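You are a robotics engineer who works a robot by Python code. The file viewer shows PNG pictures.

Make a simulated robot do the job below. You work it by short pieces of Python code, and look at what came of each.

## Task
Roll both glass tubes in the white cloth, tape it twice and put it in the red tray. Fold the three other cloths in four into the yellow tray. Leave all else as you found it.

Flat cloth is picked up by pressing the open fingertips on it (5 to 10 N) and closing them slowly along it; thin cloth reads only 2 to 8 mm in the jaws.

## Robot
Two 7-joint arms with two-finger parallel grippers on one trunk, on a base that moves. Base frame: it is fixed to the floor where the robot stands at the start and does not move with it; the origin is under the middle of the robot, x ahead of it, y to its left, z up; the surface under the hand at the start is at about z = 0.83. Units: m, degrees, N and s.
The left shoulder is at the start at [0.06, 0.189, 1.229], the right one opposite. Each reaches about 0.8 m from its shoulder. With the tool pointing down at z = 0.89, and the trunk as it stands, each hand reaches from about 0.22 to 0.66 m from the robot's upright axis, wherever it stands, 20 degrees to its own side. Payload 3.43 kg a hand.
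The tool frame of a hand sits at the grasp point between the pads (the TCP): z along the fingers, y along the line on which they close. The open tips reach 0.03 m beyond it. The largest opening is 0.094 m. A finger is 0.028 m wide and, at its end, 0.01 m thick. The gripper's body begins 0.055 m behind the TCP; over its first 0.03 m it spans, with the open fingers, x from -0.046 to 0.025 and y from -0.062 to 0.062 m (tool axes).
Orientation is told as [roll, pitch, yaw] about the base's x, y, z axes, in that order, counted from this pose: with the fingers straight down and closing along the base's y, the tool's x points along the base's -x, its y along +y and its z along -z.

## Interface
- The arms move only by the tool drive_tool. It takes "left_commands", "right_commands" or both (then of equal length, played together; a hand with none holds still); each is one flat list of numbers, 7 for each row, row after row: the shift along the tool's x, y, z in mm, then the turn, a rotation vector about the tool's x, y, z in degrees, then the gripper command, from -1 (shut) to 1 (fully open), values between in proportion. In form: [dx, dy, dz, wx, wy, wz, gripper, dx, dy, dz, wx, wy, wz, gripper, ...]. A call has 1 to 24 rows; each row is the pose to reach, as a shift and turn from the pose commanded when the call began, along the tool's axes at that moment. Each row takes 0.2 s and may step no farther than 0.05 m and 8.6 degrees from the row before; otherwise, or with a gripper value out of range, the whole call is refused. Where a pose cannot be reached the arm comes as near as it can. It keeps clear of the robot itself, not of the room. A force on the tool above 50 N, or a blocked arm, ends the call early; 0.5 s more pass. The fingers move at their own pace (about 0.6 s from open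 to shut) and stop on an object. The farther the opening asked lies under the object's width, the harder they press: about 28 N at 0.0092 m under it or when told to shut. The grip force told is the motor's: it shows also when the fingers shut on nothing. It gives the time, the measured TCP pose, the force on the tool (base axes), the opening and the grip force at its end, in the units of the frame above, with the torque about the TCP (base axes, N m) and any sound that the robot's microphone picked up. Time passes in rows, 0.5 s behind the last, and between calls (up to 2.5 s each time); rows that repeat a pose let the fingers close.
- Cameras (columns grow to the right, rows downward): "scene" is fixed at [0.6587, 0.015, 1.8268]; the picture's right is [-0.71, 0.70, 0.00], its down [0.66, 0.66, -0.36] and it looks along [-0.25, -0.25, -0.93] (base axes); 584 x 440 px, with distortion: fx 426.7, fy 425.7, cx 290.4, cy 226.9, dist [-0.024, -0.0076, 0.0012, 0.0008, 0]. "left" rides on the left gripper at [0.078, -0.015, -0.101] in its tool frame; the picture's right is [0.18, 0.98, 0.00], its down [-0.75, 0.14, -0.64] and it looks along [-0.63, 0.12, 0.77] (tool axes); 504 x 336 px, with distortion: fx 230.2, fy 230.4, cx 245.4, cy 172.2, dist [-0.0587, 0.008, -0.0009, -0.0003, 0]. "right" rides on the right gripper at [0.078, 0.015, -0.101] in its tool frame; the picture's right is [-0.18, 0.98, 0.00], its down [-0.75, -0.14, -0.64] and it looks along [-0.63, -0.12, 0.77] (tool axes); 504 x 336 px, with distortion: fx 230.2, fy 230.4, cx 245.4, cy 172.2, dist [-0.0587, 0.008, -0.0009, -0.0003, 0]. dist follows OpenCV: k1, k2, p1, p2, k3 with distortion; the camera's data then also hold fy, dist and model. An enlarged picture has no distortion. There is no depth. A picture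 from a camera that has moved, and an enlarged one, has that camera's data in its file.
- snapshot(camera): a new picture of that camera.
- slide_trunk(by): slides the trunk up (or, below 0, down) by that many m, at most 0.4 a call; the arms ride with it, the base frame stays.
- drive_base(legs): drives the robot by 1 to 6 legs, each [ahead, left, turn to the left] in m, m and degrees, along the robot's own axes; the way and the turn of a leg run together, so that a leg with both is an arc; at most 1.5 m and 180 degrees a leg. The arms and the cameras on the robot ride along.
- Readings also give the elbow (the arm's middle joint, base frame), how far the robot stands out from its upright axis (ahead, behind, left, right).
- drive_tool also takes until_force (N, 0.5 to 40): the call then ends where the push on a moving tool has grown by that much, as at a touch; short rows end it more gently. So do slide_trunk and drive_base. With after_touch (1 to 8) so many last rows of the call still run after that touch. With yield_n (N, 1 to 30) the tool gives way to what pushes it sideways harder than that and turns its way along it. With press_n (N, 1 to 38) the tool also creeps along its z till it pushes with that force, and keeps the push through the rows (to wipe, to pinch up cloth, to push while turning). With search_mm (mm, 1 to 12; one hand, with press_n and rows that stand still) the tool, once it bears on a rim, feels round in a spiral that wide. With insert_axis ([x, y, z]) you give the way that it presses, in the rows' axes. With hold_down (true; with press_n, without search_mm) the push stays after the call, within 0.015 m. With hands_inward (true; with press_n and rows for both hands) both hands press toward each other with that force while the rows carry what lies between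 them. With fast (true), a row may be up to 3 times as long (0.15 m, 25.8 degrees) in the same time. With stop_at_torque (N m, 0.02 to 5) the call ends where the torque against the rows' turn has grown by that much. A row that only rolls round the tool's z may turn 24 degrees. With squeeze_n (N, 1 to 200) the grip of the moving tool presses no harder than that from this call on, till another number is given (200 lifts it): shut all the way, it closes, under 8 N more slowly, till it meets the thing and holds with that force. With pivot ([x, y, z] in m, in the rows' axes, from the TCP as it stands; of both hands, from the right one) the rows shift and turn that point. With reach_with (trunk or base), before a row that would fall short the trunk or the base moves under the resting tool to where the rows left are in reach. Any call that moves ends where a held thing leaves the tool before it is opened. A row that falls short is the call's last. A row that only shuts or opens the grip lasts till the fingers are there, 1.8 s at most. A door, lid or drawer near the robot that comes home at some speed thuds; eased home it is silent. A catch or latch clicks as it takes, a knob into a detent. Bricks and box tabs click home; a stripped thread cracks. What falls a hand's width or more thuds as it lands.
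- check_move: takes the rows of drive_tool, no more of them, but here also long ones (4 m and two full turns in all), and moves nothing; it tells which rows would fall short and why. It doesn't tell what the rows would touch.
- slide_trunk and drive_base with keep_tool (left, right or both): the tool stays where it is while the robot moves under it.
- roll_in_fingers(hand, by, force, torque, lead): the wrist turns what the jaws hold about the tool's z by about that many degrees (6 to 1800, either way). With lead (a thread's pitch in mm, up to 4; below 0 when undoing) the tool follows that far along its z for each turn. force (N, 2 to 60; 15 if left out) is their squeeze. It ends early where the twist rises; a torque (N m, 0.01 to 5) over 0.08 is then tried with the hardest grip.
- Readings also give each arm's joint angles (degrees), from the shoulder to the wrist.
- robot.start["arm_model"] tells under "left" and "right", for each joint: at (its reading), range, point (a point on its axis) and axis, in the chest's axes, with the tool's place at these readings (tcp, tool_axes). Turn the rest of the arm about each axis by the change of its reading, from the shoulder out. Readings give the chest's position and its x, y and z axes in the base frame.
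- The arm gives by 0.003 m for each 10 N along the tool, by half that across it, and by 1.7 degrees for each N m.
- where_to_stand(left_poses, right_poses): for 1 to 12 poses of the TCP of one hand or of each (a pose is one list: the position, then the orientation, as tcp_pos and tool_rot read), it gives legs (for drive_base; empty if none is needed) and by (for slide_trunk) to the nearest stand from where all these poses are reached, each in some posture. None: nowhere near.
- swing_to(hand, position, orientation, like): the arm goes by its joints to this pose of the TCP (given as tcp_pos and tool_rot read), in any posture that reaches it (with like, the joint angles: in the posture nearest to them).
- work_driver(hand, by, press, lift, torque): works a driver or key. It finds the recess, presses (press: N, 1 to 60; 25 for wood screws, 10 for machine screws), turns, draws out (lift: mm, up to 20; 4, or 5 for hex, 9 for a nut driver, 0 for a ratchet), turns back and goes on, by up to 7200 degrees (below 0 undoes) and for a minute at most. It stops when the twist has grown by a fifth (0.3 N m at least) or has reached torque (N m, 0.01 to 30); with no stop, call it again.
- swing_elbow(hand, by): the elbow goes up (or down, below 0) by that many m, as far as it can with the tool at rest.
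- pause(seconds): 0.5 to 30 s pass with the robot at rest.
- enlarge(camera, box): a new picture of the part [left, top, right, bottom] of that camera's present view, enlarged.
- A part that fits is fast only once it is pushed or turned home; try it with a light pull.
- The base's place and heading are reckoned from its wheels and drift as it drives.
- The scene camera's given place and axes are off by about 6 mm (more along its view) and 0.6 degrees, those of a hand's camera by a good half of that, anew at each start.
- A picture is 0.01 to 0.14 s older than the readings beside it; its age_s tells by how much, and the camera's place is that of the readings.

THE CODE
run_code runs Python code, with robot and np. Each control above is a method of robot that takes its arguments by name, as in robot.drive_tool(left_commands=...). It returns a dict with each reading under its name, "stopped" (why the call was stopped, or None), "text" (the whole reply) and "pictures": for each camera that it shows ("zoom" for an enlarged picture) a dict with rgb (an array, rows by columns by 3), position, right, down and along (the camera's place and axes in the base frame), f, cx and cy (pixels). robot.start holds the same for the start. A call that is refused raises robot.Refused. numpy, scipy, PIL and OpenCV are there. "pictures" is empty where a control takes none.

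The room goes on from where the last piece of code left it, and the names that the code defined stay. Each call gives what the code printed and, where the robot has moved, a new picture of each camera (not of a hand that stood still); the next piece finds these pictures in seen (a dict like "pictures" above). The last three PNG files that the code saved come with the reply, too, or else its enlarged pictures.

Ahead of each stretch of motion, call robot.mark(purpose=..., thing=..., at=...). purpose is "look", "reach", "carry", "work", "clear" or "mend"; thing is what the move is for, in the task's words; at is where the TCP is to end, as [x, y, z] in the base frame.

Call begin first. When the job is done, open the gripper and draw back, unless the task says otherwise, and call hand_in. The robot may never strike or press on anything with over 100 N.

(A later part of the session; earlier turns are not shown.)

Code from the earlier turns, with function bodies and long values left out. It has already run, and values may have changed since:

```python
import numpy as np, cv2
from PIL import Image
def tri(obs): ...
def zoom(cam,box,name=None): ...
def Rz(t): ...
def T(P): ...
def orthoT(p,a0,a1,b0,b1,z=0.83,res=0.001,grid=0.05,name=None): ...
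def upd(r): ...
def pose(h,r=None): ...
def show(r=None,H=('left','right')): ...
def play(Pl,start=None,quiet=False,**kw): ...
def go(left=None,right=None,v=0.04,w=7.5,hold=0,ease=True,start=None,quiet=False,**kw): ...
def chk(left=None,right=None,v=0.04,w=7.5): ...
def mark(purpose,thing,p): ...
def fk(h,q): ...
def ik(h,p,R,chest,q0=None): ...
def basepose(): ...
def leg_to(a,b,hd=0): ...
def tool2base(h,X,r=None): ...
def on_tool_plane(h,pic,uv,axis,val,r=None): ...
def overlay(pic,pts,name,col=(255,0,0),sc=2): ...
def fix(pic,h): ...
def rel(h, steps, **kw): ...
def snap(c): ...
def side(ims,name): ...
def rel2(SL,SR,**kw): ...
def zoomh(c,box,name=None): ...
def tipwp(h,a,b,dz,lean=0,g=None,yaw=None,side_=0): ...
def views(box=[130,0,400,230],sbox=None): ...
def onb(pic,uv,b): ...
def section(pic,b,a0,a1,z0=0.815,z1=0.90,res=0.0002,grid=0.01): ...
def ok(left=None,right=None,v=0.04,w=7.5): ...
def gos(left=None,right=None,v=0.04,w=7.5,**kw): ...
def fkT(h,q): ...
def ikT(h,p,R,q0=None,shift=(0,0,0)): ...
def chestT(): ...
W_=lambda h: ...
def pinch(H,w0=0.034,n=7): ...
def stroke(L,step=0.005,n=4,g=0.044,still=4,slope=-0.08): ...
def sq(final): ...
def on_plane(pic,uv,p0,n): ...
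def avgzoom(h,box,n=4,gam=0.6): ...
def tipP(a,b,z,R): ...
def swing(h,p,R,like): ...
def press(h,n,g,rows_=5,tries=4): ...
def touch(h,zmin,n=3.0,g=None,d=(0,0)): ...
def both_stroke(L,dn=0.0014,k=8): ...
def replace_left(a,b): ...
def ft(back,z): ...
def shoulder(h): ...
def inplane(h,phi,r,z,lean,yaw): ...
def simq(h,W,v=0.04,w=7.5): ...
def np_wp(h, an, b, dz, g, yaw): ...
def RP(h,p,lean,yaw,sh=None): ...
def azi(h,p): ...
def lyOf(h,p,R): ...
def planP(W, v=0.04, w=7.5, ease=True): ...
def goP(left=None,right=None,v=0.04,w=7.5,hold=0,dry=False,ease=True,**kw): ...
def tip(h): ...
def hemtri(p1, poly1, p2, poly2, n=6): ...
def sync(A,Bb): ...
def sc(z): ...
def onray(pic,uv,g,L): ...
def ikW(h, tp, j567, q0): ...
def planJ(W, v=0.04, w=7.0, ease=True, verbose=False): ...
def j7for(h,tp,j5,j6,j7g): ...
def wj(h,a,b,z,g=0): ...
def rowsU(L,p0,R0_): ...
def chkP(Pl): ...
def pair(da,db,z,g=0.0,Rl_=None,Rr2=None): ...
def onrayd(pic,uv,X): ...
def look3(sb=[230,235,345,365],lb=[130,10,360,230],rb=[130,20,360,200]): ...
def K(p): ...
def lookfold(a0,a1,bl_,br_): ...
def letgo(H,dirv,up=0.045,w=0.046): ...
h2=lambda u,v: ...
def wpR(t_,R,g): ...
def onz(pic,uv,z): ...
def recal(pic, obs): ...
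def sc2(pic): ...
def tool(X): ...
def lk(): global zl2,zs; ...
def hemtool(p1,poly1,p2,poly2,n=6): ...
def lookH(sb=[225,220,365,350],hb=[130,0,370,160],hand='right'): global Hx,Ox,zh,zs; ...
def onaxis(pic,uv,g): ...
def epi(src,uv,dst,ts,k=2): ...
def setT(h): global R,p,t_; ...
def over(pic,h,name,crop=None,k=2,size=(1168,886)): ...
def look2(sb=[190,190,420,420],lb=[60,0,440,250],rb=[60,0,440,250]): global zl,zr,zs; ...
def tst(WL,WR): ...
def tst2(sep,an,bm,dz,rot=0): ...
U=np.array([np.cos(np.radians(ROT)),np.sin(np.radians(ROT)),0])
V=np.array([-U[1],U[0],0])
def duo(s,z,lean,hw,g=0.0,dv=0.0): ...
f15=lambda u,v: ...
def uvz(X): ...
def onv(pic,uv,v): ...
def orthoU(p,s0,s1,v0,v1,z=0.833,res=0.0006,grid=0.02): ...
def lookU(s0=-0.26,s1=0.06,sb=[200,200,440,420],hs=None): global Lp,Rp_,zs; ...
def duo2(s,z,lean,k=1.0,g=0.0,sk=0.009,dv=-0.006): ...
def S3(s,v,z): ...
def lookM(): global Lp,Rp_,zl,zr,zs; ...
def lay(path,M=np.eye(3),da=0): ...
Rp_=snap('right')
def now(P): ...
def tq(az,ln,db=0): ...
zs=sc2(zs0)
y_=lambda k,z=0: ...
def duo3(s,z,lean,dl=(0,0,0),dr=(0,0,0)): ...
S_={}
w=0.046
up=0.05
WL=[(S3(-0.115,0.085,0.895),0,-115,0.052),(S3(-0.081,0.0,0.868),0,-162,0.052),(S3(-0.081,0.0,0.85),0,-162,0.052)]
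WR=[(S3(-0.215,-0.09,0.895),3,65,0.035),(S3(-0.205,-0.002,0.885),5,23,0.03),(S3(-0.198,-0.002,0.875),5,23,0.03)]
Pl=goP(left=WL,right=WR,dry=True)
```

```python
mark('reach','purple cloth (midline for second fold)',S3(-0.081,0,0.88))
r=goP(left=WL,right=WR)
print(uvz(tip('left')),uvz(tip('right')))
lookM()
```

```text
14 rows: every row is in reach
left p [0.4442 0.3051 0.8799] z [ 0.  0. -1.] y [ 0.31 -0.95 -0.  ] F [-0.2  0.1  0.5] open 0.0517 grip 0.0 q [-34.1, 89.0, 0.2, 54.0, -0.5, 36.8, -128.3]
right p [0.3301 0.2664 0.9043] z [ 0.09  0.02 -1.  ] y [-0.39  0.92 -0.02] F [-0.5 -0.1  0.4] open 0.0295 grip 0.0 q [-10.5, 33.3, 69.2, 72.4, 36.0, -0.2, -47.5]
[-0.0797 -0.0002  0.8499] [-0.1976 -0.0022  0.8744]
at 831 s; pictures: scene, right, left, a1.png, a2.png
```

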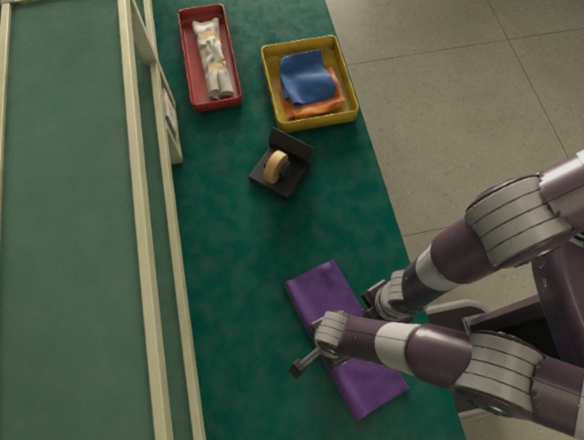

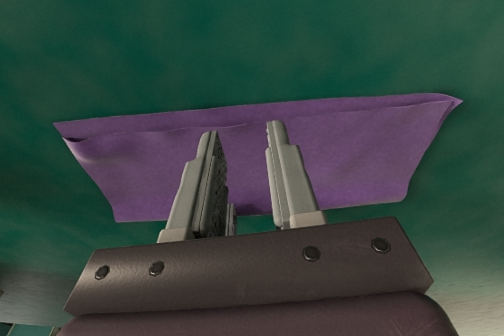

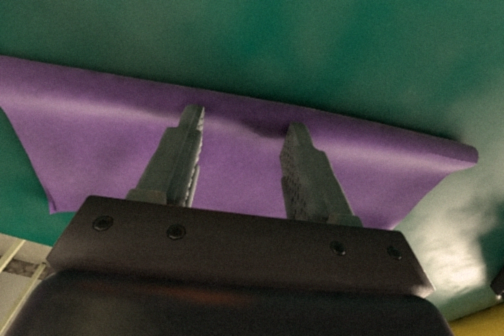

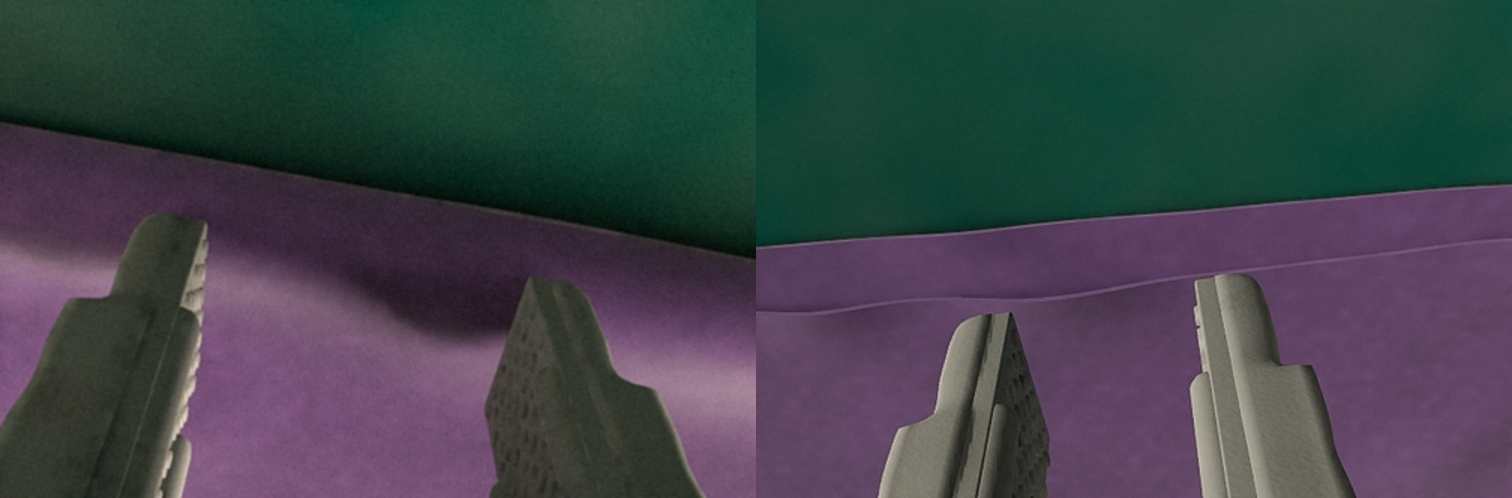

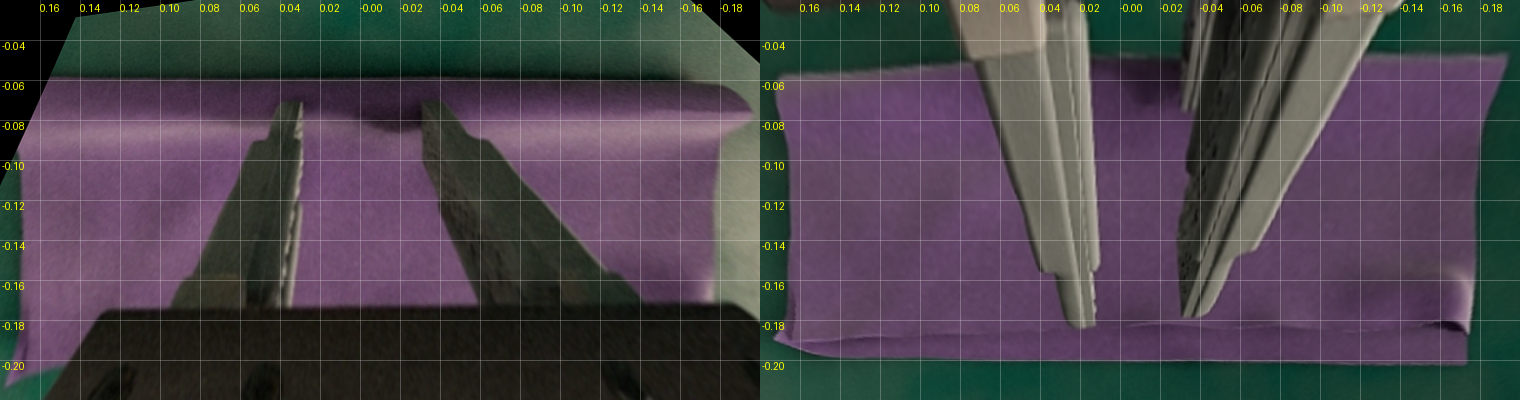

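```python
mark('work','purple cloth (pinch at midline)',S3(-0.081,-0.002,0.868))
d=-V*0.002-U*0.001
r=rel('left',[(d,0.052)]*6,press_n=7)
print(uvz(tip('left')))
```

```text
left p [0.4433 0.3028 0.8671] z [ 0.  0. -1.] y [ 0.31 -0.95 -0.  ] F [-1.   0.1  3.8] open 0.0517 grip 0.1 q [-34.4, 92.1, -0.4, 50.8, -0.4, 37.5, -128.2]
[-0.0813 -0.002   0.8371]
at 833 s; pictures: scene, left
```

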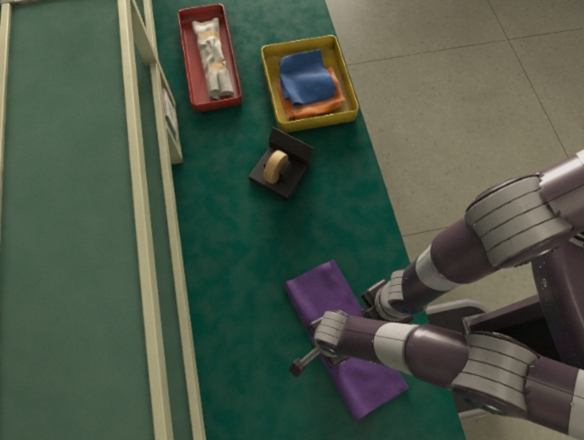

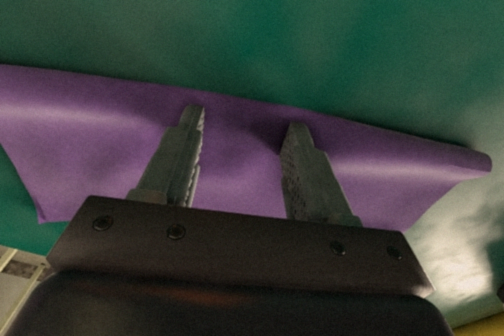

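```python
z0=np.zeros(3)
r=rel('left',[(z0,0.052)]*3+[(z0,g) for g in (0.046,0.039,0.032,0.025,0.018,0.011,0.004,0.0,0.0)],press_n=7)
print(uvz(tip('left')))
r=rel('left',[([0,0,0.006],0.0),([0,0,0.015],0.0)])
print(uvz(tip('left')))
lookM()
```

```text
left p [0.4443 0.3027 0.8667] z [-0. -0. -1.] y [ 0.31 -0.95  0.  ] F [-0.3  1.2  6.9] open 0.0066 grip 10.2 q [-34.2, 92.6, -0.7, 50.1, 0.2, 37.9, -128.5]
[-0.0805 -0.0027  0.8367]
left p [0.4435 0.303  0.8779] z [-0.01  0.   -1.  ] y [ 0.31 -0.95 -0.  ] F [-0.3 -0.1  0.5] open 0.0022 grip 28.1 q [-34.2, 89.6, 0.2, 53.0, 0.2, 37.3, -129.1]
[-0.0812 -0.002   0.8479]
at 843 s; pictures: scene, left, a1.png, a2.png
```

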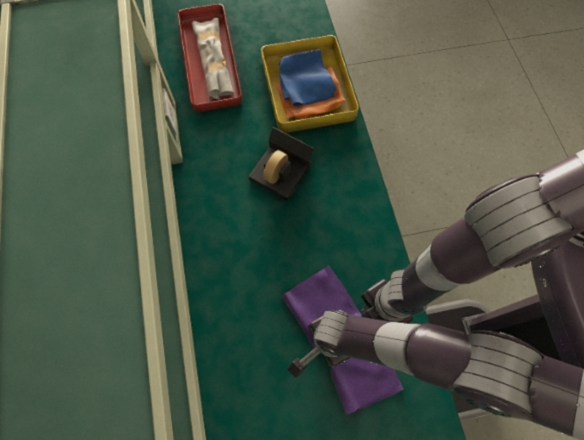

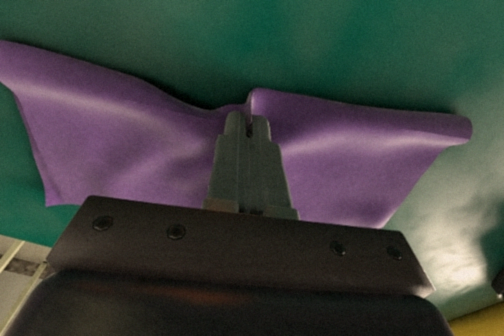

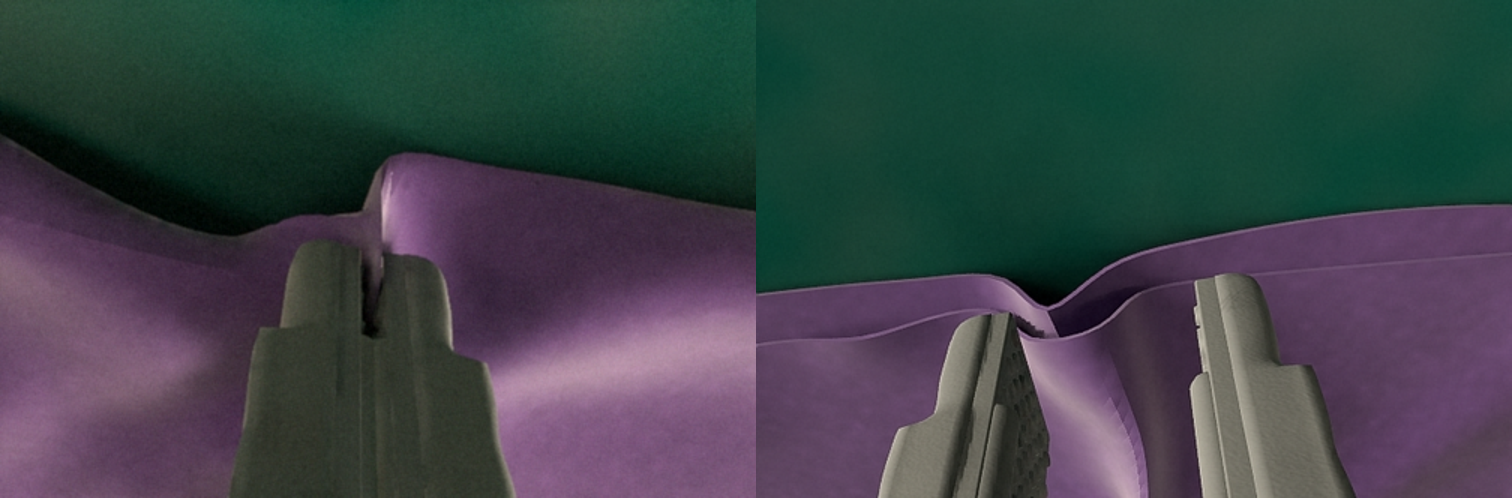

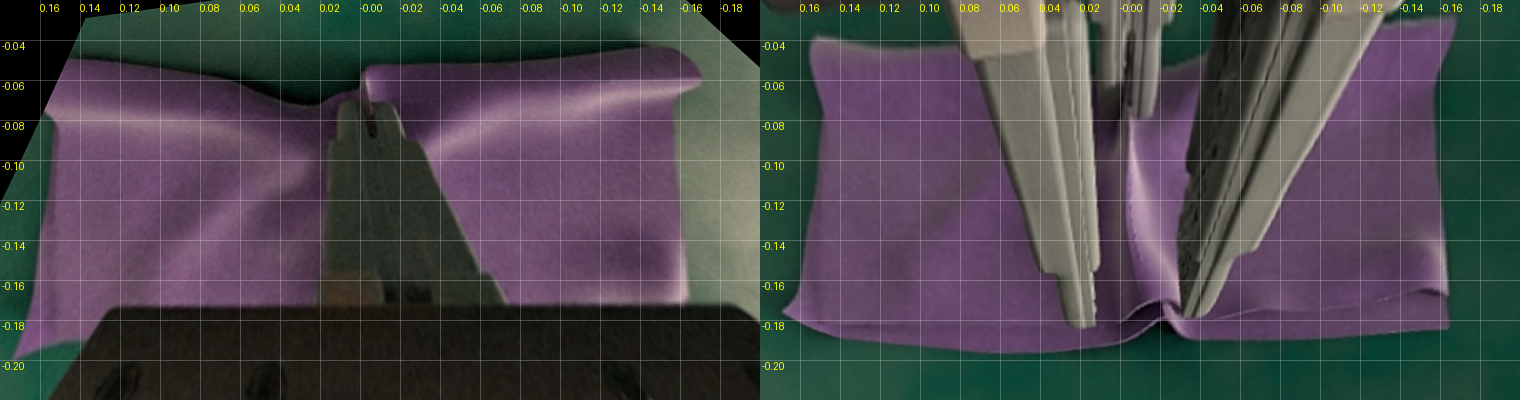

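```python
side([orthoU(Rp_,-0.22,-0.12,-0.19,0.19,z=0.829,res=0.0003)],'a1.png')
side([Image.fromarray(zs['rgb']),orthoU(zs,-0.24,-0.02,-0.2,0.2)],'a2.png')
WR=[(S3(-0.183,0.0,0.862),6,19,0.054),(S3(-0.176,0.0,0.842),6,18,0.054)]
Pl=goP(right=WR,v=0.02,dry=True)
Pl=goP(right=WR+[(S3(-0.174,0.0,0.828),6,18,0.054)],v=0.02,dry=True)
```

```text
4 rows: every row is in reach
4 rows: every row is in reach
at 843 s; pictures: scene, a1.png, a2.png
```

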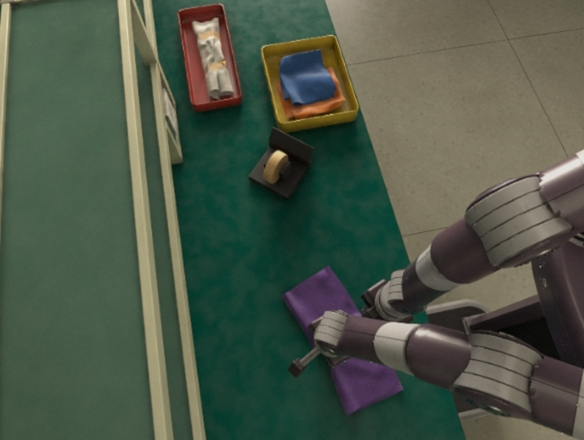

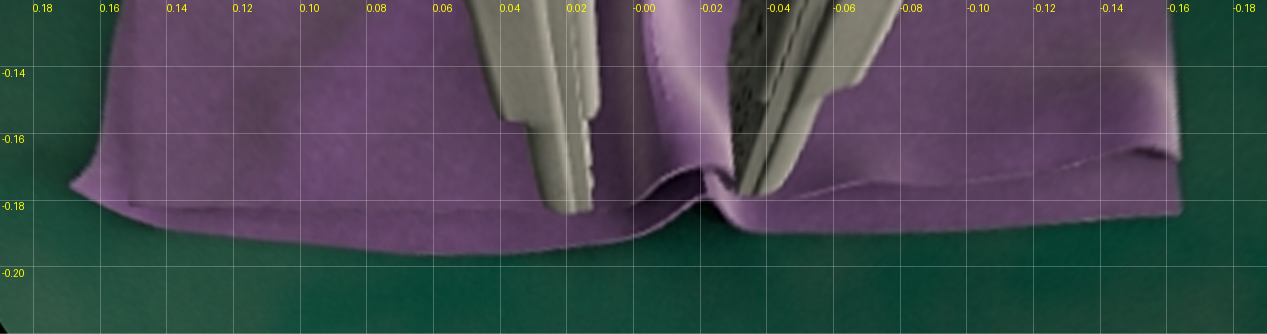

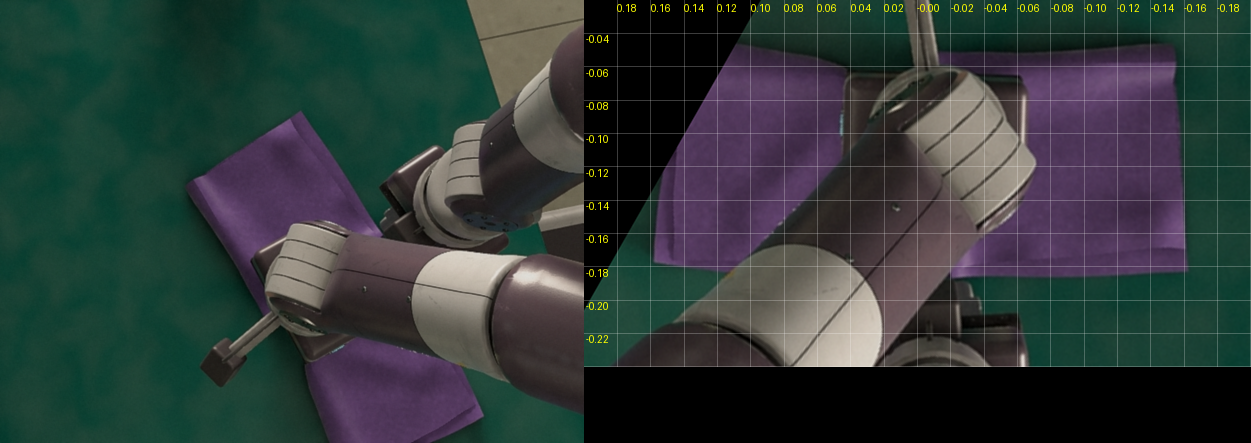

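```python
mark('reach','purple cloth (near end of midline)',S3(-0.176,-0.004,0.86))
WR=[(S3(-0.182,-0.004,0.862),6,19,0.06),(S3(-0.177,-0.004,0.838),6,18,0.06)]
r=goP(right=WR,v=0.02)
r=rel('right',[(z0,0.06)]*7,press_n=6)
print(uvz(tip('right')))
lookM()
```

```text
4 rows: every row is in reach
right p [0.3503 0.2713 0.8684] z [ 0.1   0.01 -1.  ] y [-0.31  0.95 -0.02] F [-0.6 -0.2  0.2] open 0.0605 grip 0.1 q [-10.7, 45.4, 63.3, 66.0, 38.0, -0.5, -44.4]
right p [0.3507 0.2718 0.8599] z [ 0.1   0.02 -0.99] y [-0.31  0.95 -0.01] F [-1.1 -0.1  6.2] open 0.0605 grip 0.0 q [-10.5, 46.2, 65.8, 61.9, 37.6, 0.2, -44.3]
[-0.176  -0.0033  0.8301]
at 846 s; pictures: scene, right, a1.png, a2.png
```

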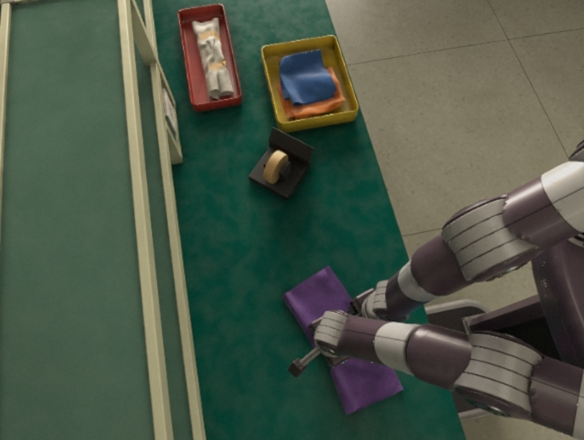

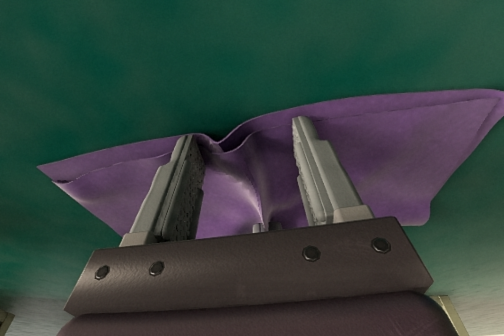

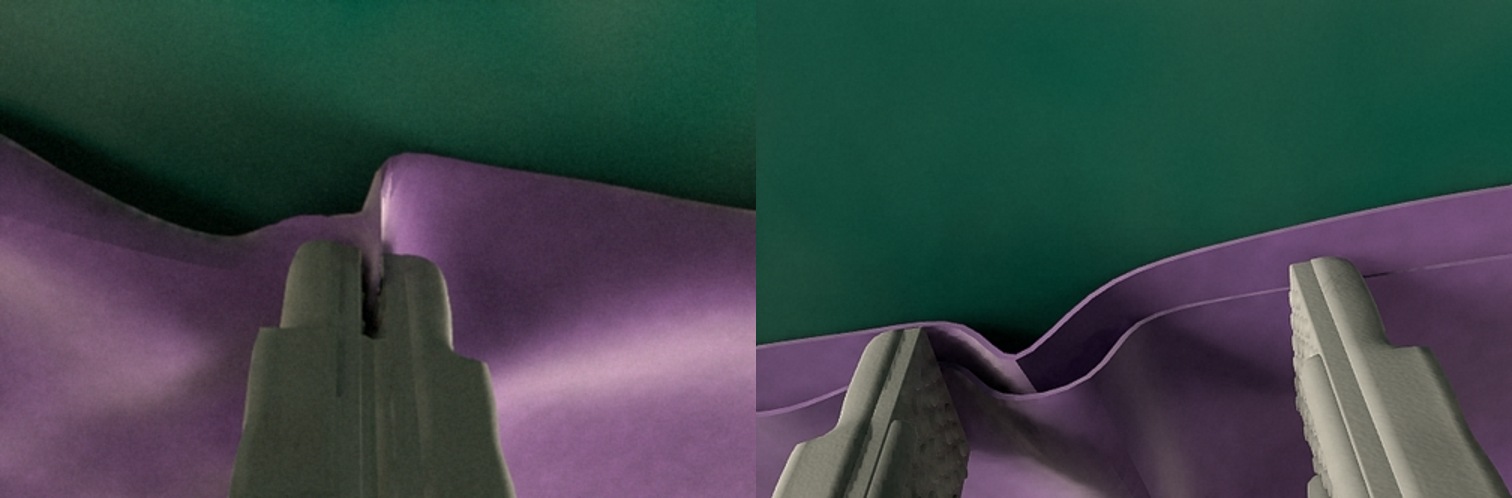

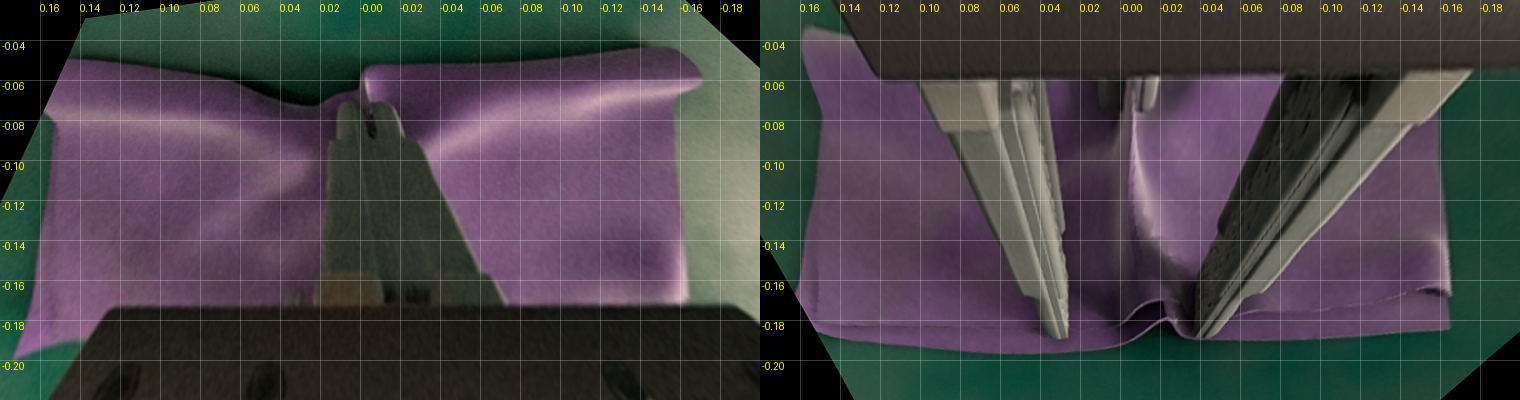

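```python
mark('work','purple cloth (pinch at midline)',S3(-0.176,-0.004,0.86))
r=rel('right',[(z0,g) for g in (0.053,0.045,0.037,0.029,0.021,0.013,0.005,0.0,0.0)],press_n=6)
print(uvz(tip('right')))
lookM()
```

```text
right p [0.3513 0.2716 0.8598] z [ 0.1   0.02 -0.99] y [-0.31  0.95 -0.02] F [-0.1 -0.4  5.8] open 0.0068 grip 4.8 q [-10.8, 46.7, 64.9, 62.7, 37.5, -0.5, -44.0]
[-0.1754 -0.0039  0.83  ]
at 854 s; pictures: scene, right, a1.png, a2.png
```

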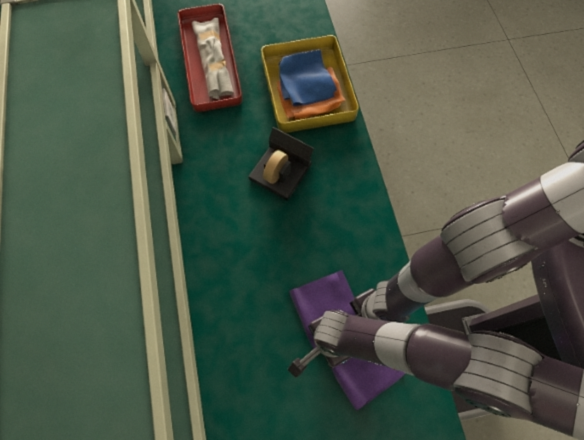

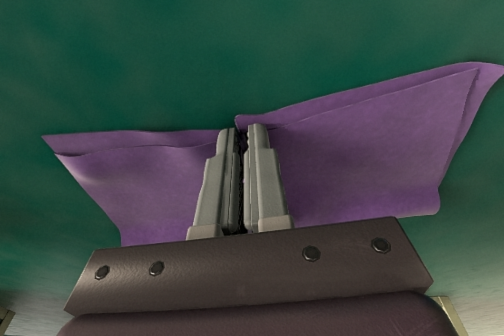

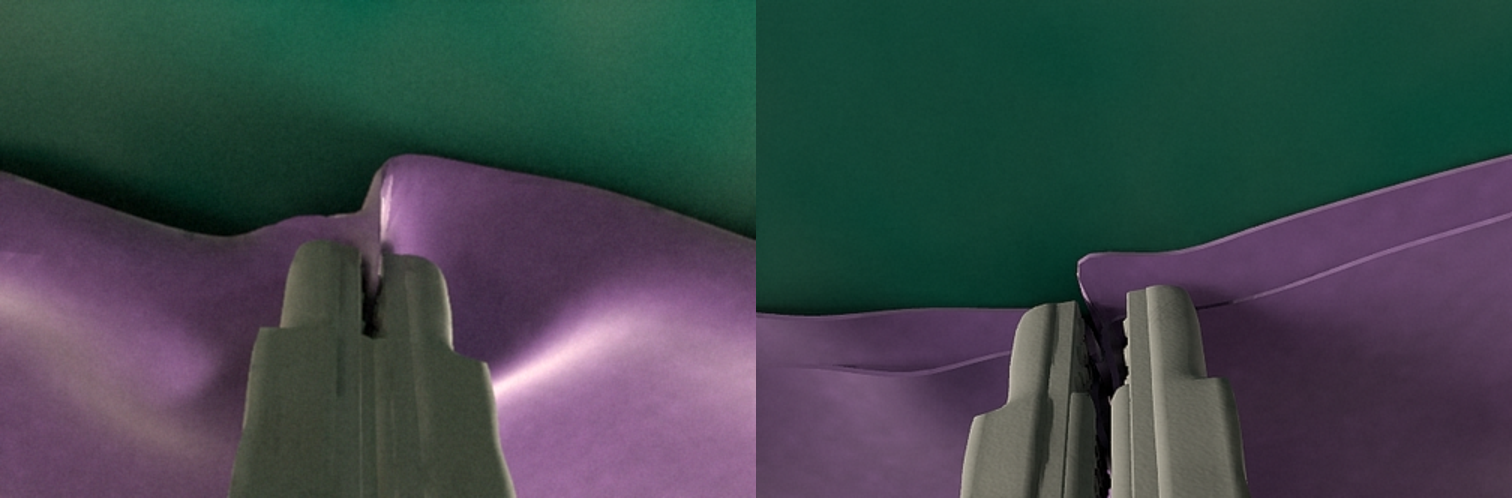

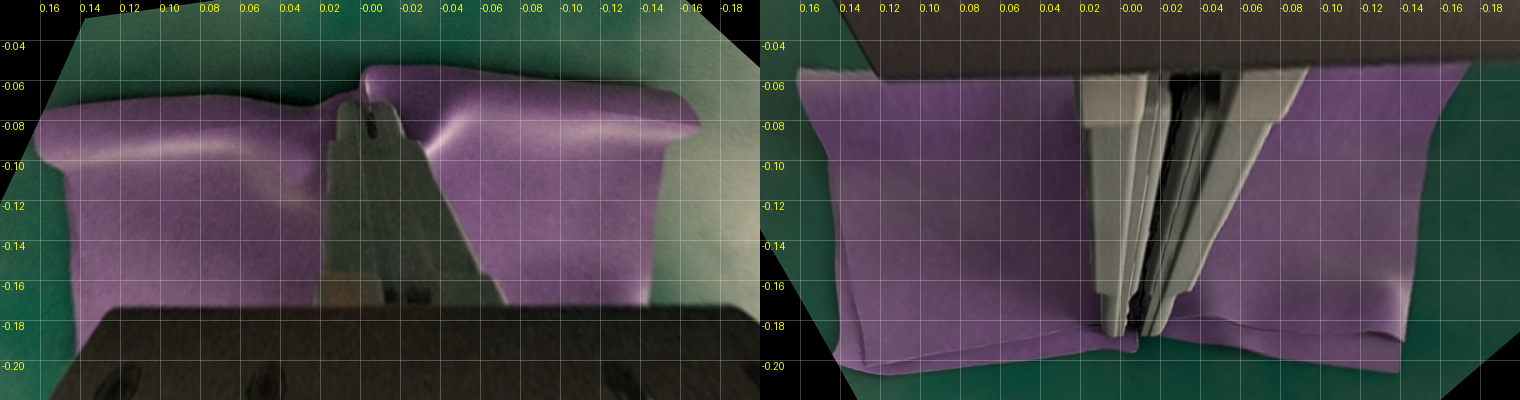

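```python
mark('carry','purple cloth',S3(-0.13,0,0.92))
st=[([0,0,0.003],0.0),([0,0,0.008],0.0),([0,0,0.02],0.0),([0,0,0.04],0.0),([0,0,0.06],0.0)]
r=rel2(st,st)
lookM()
```

```text
left p [0.443  0.3031 0.9384] z [-0.01  0.   -1.  ] y [ 0.31 -0.95 -0.  ] F [-0.4  0.4  0.1] open 0.0022 grip 28.7 q [-34.2, 77.7, 2.2, 63.0, 0.2, 37.2, -129.0]
right p [0.3516 0.2716 0.9178] z [ 0.1   0.02 -0.99] y [-0.31  0.95 -0.02] F [-0.5 -0.3  0. ] open 0.0066 grip 4.4 q [-10.7, 37.2, 58.2, 78.8, 36.9, -0.5, -43.5]
at 856 s; pictures: scene, right, left, a1.png, a2.png
```

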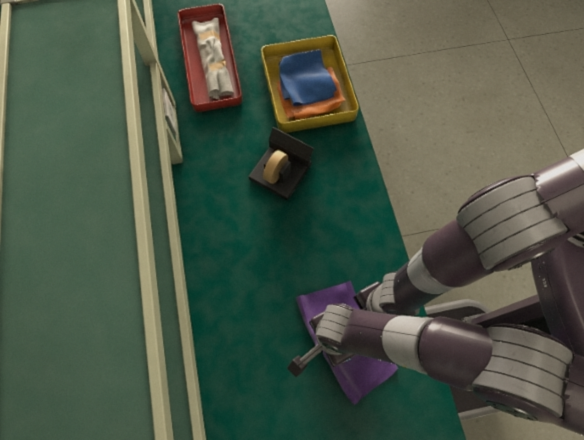

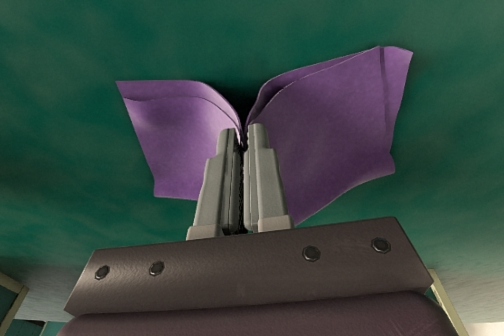

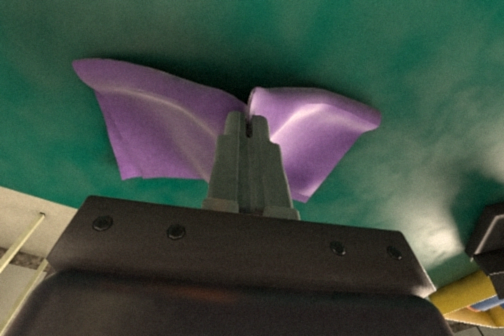

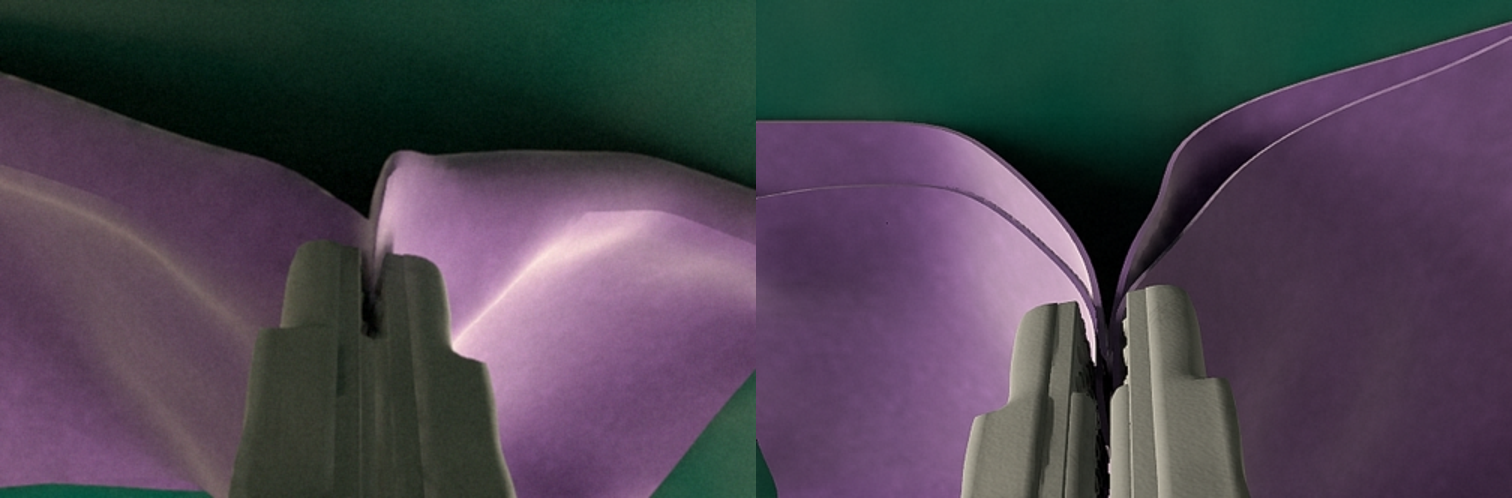

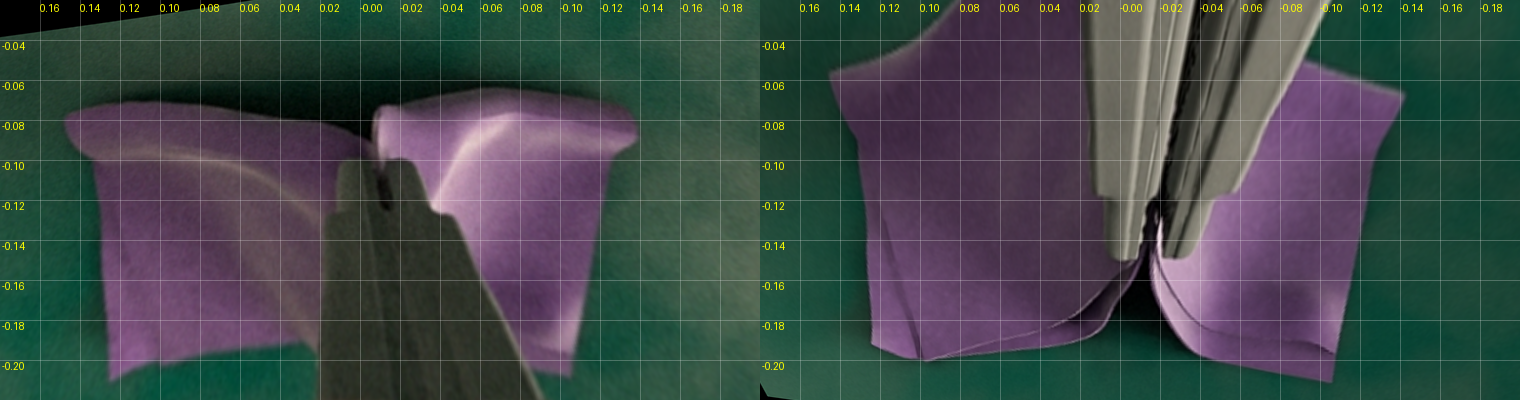

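```python
tl=tip('left'); tr=tip('right'); print(tl,tr)
mark('carry','purple cloth',(tl+tr)/2+[0,0,0.22])
Pl=goP(left=[(tl+[0,0,0.19],None,None,0.0)],right=[(tr+[0,0,0.19],None,None,0.0)],v=0.03,dry=True)
```

```text
[0.4428 0.3031 0.9084] [0.3547 0.2721 0.888 ]
8 rows: every row is in reach
at 856 s; pictures: scene
```

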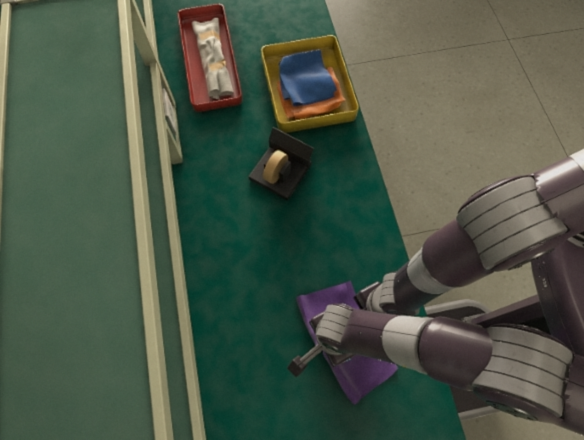

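```python
r=play(Pl,squeeze_n=200)
zs=sc2(sc(zoom('scene',[220,200,440,420])))
Image.fromarray(zs['rgb']).save('a1.png')
print(tip('left'),tip('right'),basepose())
```

```text
left p [0.4419 0.3024 1.1287] z [-0.    0.01 -1.  ] y [ 0.31 -0.95 -0.01] F [-0.4  0.1  0.1] open 0.0022 grip 27.6 q [-34.5, 54.0, -2.1, 76.8, -0.3, 51.5, -127.9]
right p [0.3516 0.2704 1.1074] z [ 0.1   0.02 -1.  ] y [-0.31  0.95 -0.01] F [-0.4 -0.4 -0.1] open 0.0066 grip 4.1 q [-10.4, 38.4, -11.0, 136.2, 0.5, 10.7, -7.4]
[0.4418 0.3026 1.0987] [0.3544 0.2711 1.0775] (array([-0.042 ,  0.3967]), np.float64(0.662263819126018))
at 859 s; pictures: scene, right, left, a1.png
```

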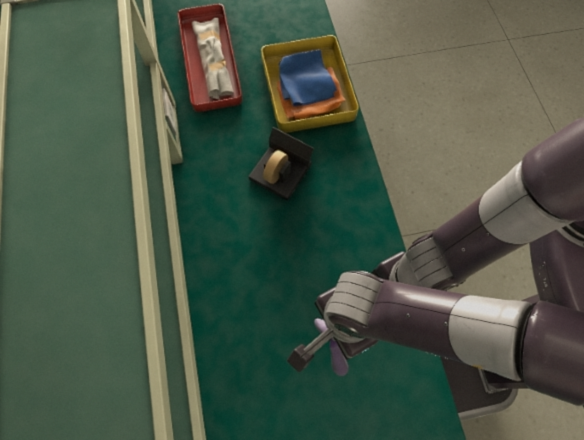

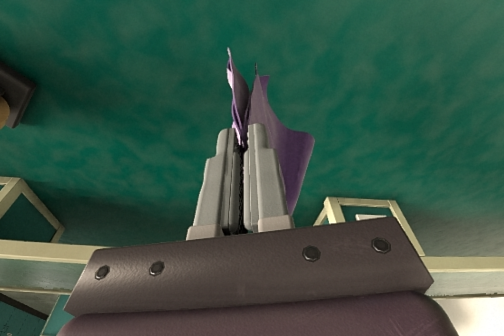

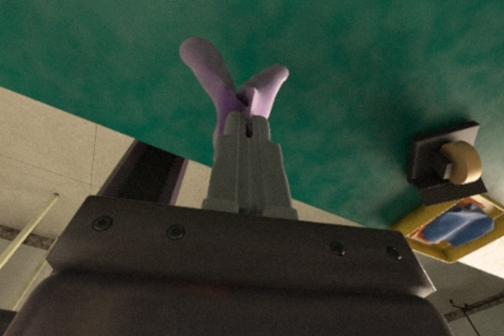

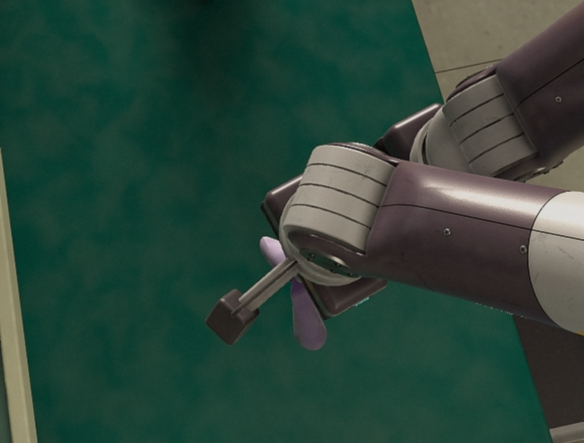

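```python
Lp=snap('left'); Rp_=snap('right')
zl=zoomh('left',[150,20,330,140]); zr=zoomh('right',[170,30,380,230])
side([Image.fromarray(zl['rgb']).resize((756,504)),Image.fromarray(zr['rgb']).resize((756,504))],'a1.png')
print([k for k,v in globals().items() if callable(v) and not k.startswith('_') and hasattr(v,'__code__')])
print(zl['rgb'].shape,zr['rgb'].shape)
```

```text
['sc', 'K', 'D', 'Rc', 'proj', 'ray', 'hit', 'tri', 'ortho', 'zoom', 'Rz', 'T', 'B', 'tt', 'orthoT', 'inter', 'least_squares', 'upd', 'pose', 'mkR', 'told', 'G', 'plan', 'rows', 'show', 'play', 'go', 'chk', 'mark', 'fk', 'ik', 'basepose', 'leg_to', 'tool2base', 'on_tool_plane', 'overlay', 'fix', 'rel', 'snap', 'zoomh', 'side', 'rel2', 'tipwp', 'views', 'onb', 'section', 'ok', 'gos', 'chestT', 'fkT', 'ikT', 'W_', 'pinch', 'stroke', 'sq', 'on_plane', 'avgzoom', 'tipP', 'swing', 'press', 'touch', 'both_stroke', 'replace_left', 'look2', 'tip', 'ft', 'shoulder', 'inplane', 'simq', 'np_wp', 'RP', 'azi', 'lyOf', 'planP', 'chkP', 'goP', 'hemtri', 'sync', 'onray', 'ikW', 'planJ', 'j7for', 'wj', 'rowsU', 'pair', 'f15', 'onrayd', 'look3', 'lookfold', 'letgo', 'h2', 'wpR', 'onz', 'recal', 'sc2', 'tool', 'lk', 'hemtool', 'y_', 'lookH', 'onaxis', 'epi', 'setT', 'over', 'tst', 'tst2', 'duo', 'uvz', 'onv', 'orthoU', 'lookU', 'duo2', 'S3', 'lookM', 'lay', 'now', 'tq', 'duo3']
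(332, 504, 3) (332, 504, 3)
at 860 s; pictures: a1.png
```

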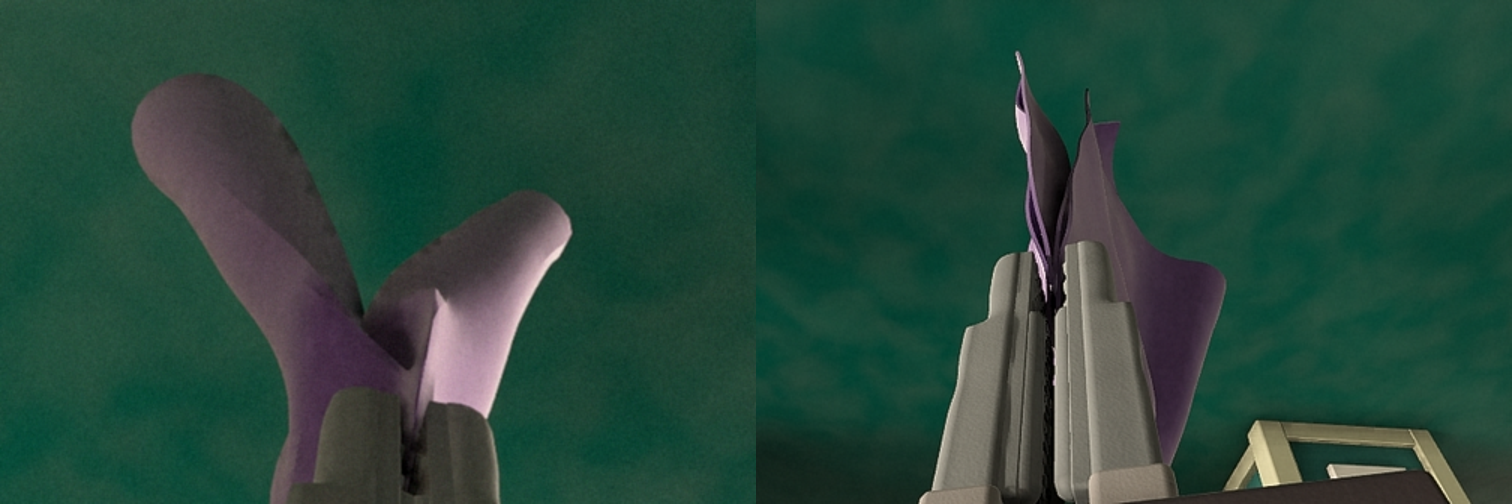

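```python
k=504/756
def zz(pic,u,v): return (pic,np.array([u*k,v*332/504]))
X,e=tri([zz(zl,190,110),zz(zr,1215-756,270)]); print('left half far end',uvz(T(X)),e)
X,e=tri([zz(zl,190,110),(zs,np.array([312,342.]))]); print('left half far end (scene)',uvz(T(X)),e)
X,e=tri([zz(zl,545,210),(zs,np.array([269,244.]))]); print('right half far end (scene)',uvz(T(X)),e)
for nm,uv in (('R near corner',(1018-756,52)),('L near corner top',(1087-756,90)),('L near corner low',(1118-756,122))):
    for z in (0.935,0.945): print(nm,z,uvz(onz(zr,zz(zr,*uv)[1],z)))
print(uvz(tip('left')),uvz(tip('right')))
zt=sc2(sc(zoom('scene',[245,20,375,140])))
side([Image.fromarray(zt['rgb']),orthoT(zt,0.18,0.50,-0.60,-0.24,z=0.86,res=0.0006,grid=0.02)],'a1.png')
```

```text
left half far end [-0.0691  0.0624  0.9459] [array([-5.6, -0.7]), array([-2.7,  0.2])]
left half far end (scene) [-0.0613  0.0544  0.98  ] [array([-0.2, -0.5]), array([ 0.1, -0.1])]
right half far end (scene) [-0.0812 -0.0489  0.9197] [array([ 1.1, -0.7]), array([0.6, 0.2])]
R near corner 0.935 [-0.1939 -0.0194  0.935 ]
R near corner 0.945 [-0.1968 -0.0183  0.945 ]
L near corner top 0.935 [-0.1729  0.0078  0.935 ]
L near corner top 0.945 [-0.1766  0.0079  0.945 ]
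L near corner low 0.935 [-0.1559  0.0202  0.935 ]
L near corner low 0.945 [-0.1603  0.0198  0.945 ]
[-0.0828 -0.0019  1.0987] [-0.1757 -0.0049  1.0775]
at 860 s; pictures: a1.png
```

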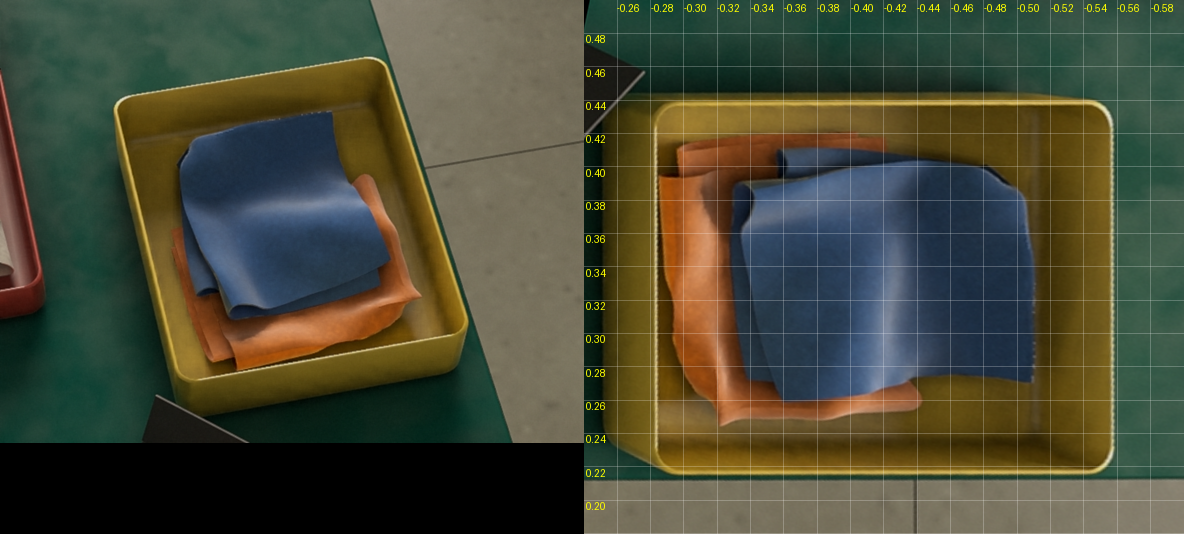

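```python
bp,h0=basepose(); HF=-20.0; BF=np.array([-0.0725,-0.275,0]); 
M_=Rz(h0-HF)   # future table directions -> present table directions
tl=tip('left'); tr=tip('right'); Rl=pose('left')[1]; Rr_=pose('right')[1]
fut=lambda X: BF+M_.T@(X-np.r_[bp,0])
print('on arrival',fut(tl).round(3),fut(tr).round(3))
c0=fut((tl+tr)/2)
def layP(path,M,c0,a=0.331):
    WL=[];WR=[]
    for b,z in path:
        d=M@np.array([a-c0[0],b-c0[1],0])
        WL.append(wpR(np.r_[(tl+d)[:2],z],Rl,0)); WR.append(wpR(np.r_[(tr+d)[:2],z-0.018],Rr_,0))
    return WL,WR
path=[(-0.56,1.05),(-0.555,1.003),(-0.51,0.992),(-0.47,0.985),(-0.43,0.965),(-0.39,0.93),(-0.355,0.895)]
WL,WR=layP(path,M_,c0)
r=chk(left=WL,right=WR,v=0.03)
print(robot.snapshot(camera='scene')['text'][:1500])
```

```text
on arrival [ 0.347 -0.534  1.099] [ 0.254 -0.532  1.078]
13 rows: every row is in reach
taken
at 860 s; pictures: scene
```

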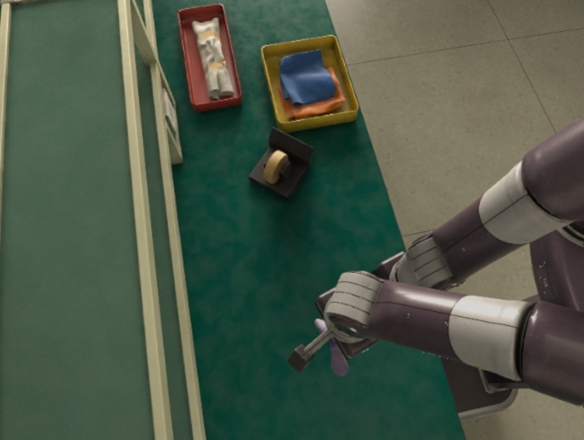

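```python
mark('carry','purple cloth to the yellow tray',[0.30,-0.533,1.12])
leg=leg_to(BF[0],BF[1],HF); print(leg)
r=upd(robot.drive_base(legs=[leg])); print(r['stopped']); show(r,['left','right'])
print(basepose(),tip('left'),tip('right'))
```

```text
[0.08320159509810447, -0.6709147434589497, -20.662263819126018]
None
left p [ 0.3495 -0.5488  1.1287] z [ 0.    0.01 -1.  ] y [-0.05 -1.   -0.01] F [-0.4  0.4  0.1] open 0.0022 grip 27.3 q [-34.6, 53.9, -2.1, 76.9, -0.3, 51.4, -127.9]
right p [ 0.2537 -0.5465  1.1073] z [ 0.1  -0.01 -1.  ] y [ 0.05  1.   -0.01] F [-0.7  0.4 -0.2] open 0.0066 grip 3.9 q [-10.4, 38.4, -11.0, 136.2, 0.6, 10.6, -7.5]
(array([-0.0662, -0.2899]), np.float64(-20.237736180873988)) [ 0.3495 -0.5486  1.0987] [ 0.2567 -0.5469  1.0774]
at 864 s; pictures: scene, right, left
```

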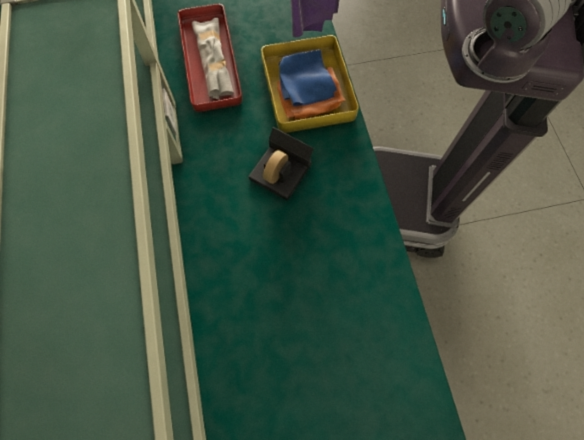

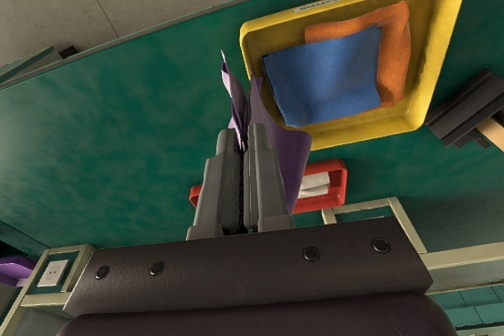

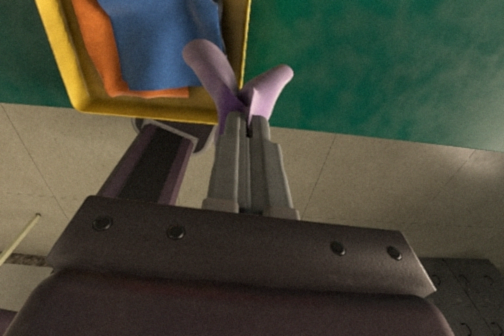

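```python
Lp=snap('left'); Rp_=snap('right')
side([orthoT(Lp,0.18,0.50,-0.64,-0.24,z=0.884,res=0.0006,grid=0.02),orthoT(Rp_,0.18,0.50,-0.64,-0.24,z=0.878,res=0.0006,grid=0.02)],'a1.png')
zt=sc2(sc(zoom('scene',[245,0,375,140])))
side([Image.fromarray(zt['rgb']),orthoT(zt,0.18,0.50,-0.64,-0.24,z=0.878,res=0.0006,grid=0.02)],'a2.png')
```

```text
at 866 s; pictures: a1.png, a2.png
```

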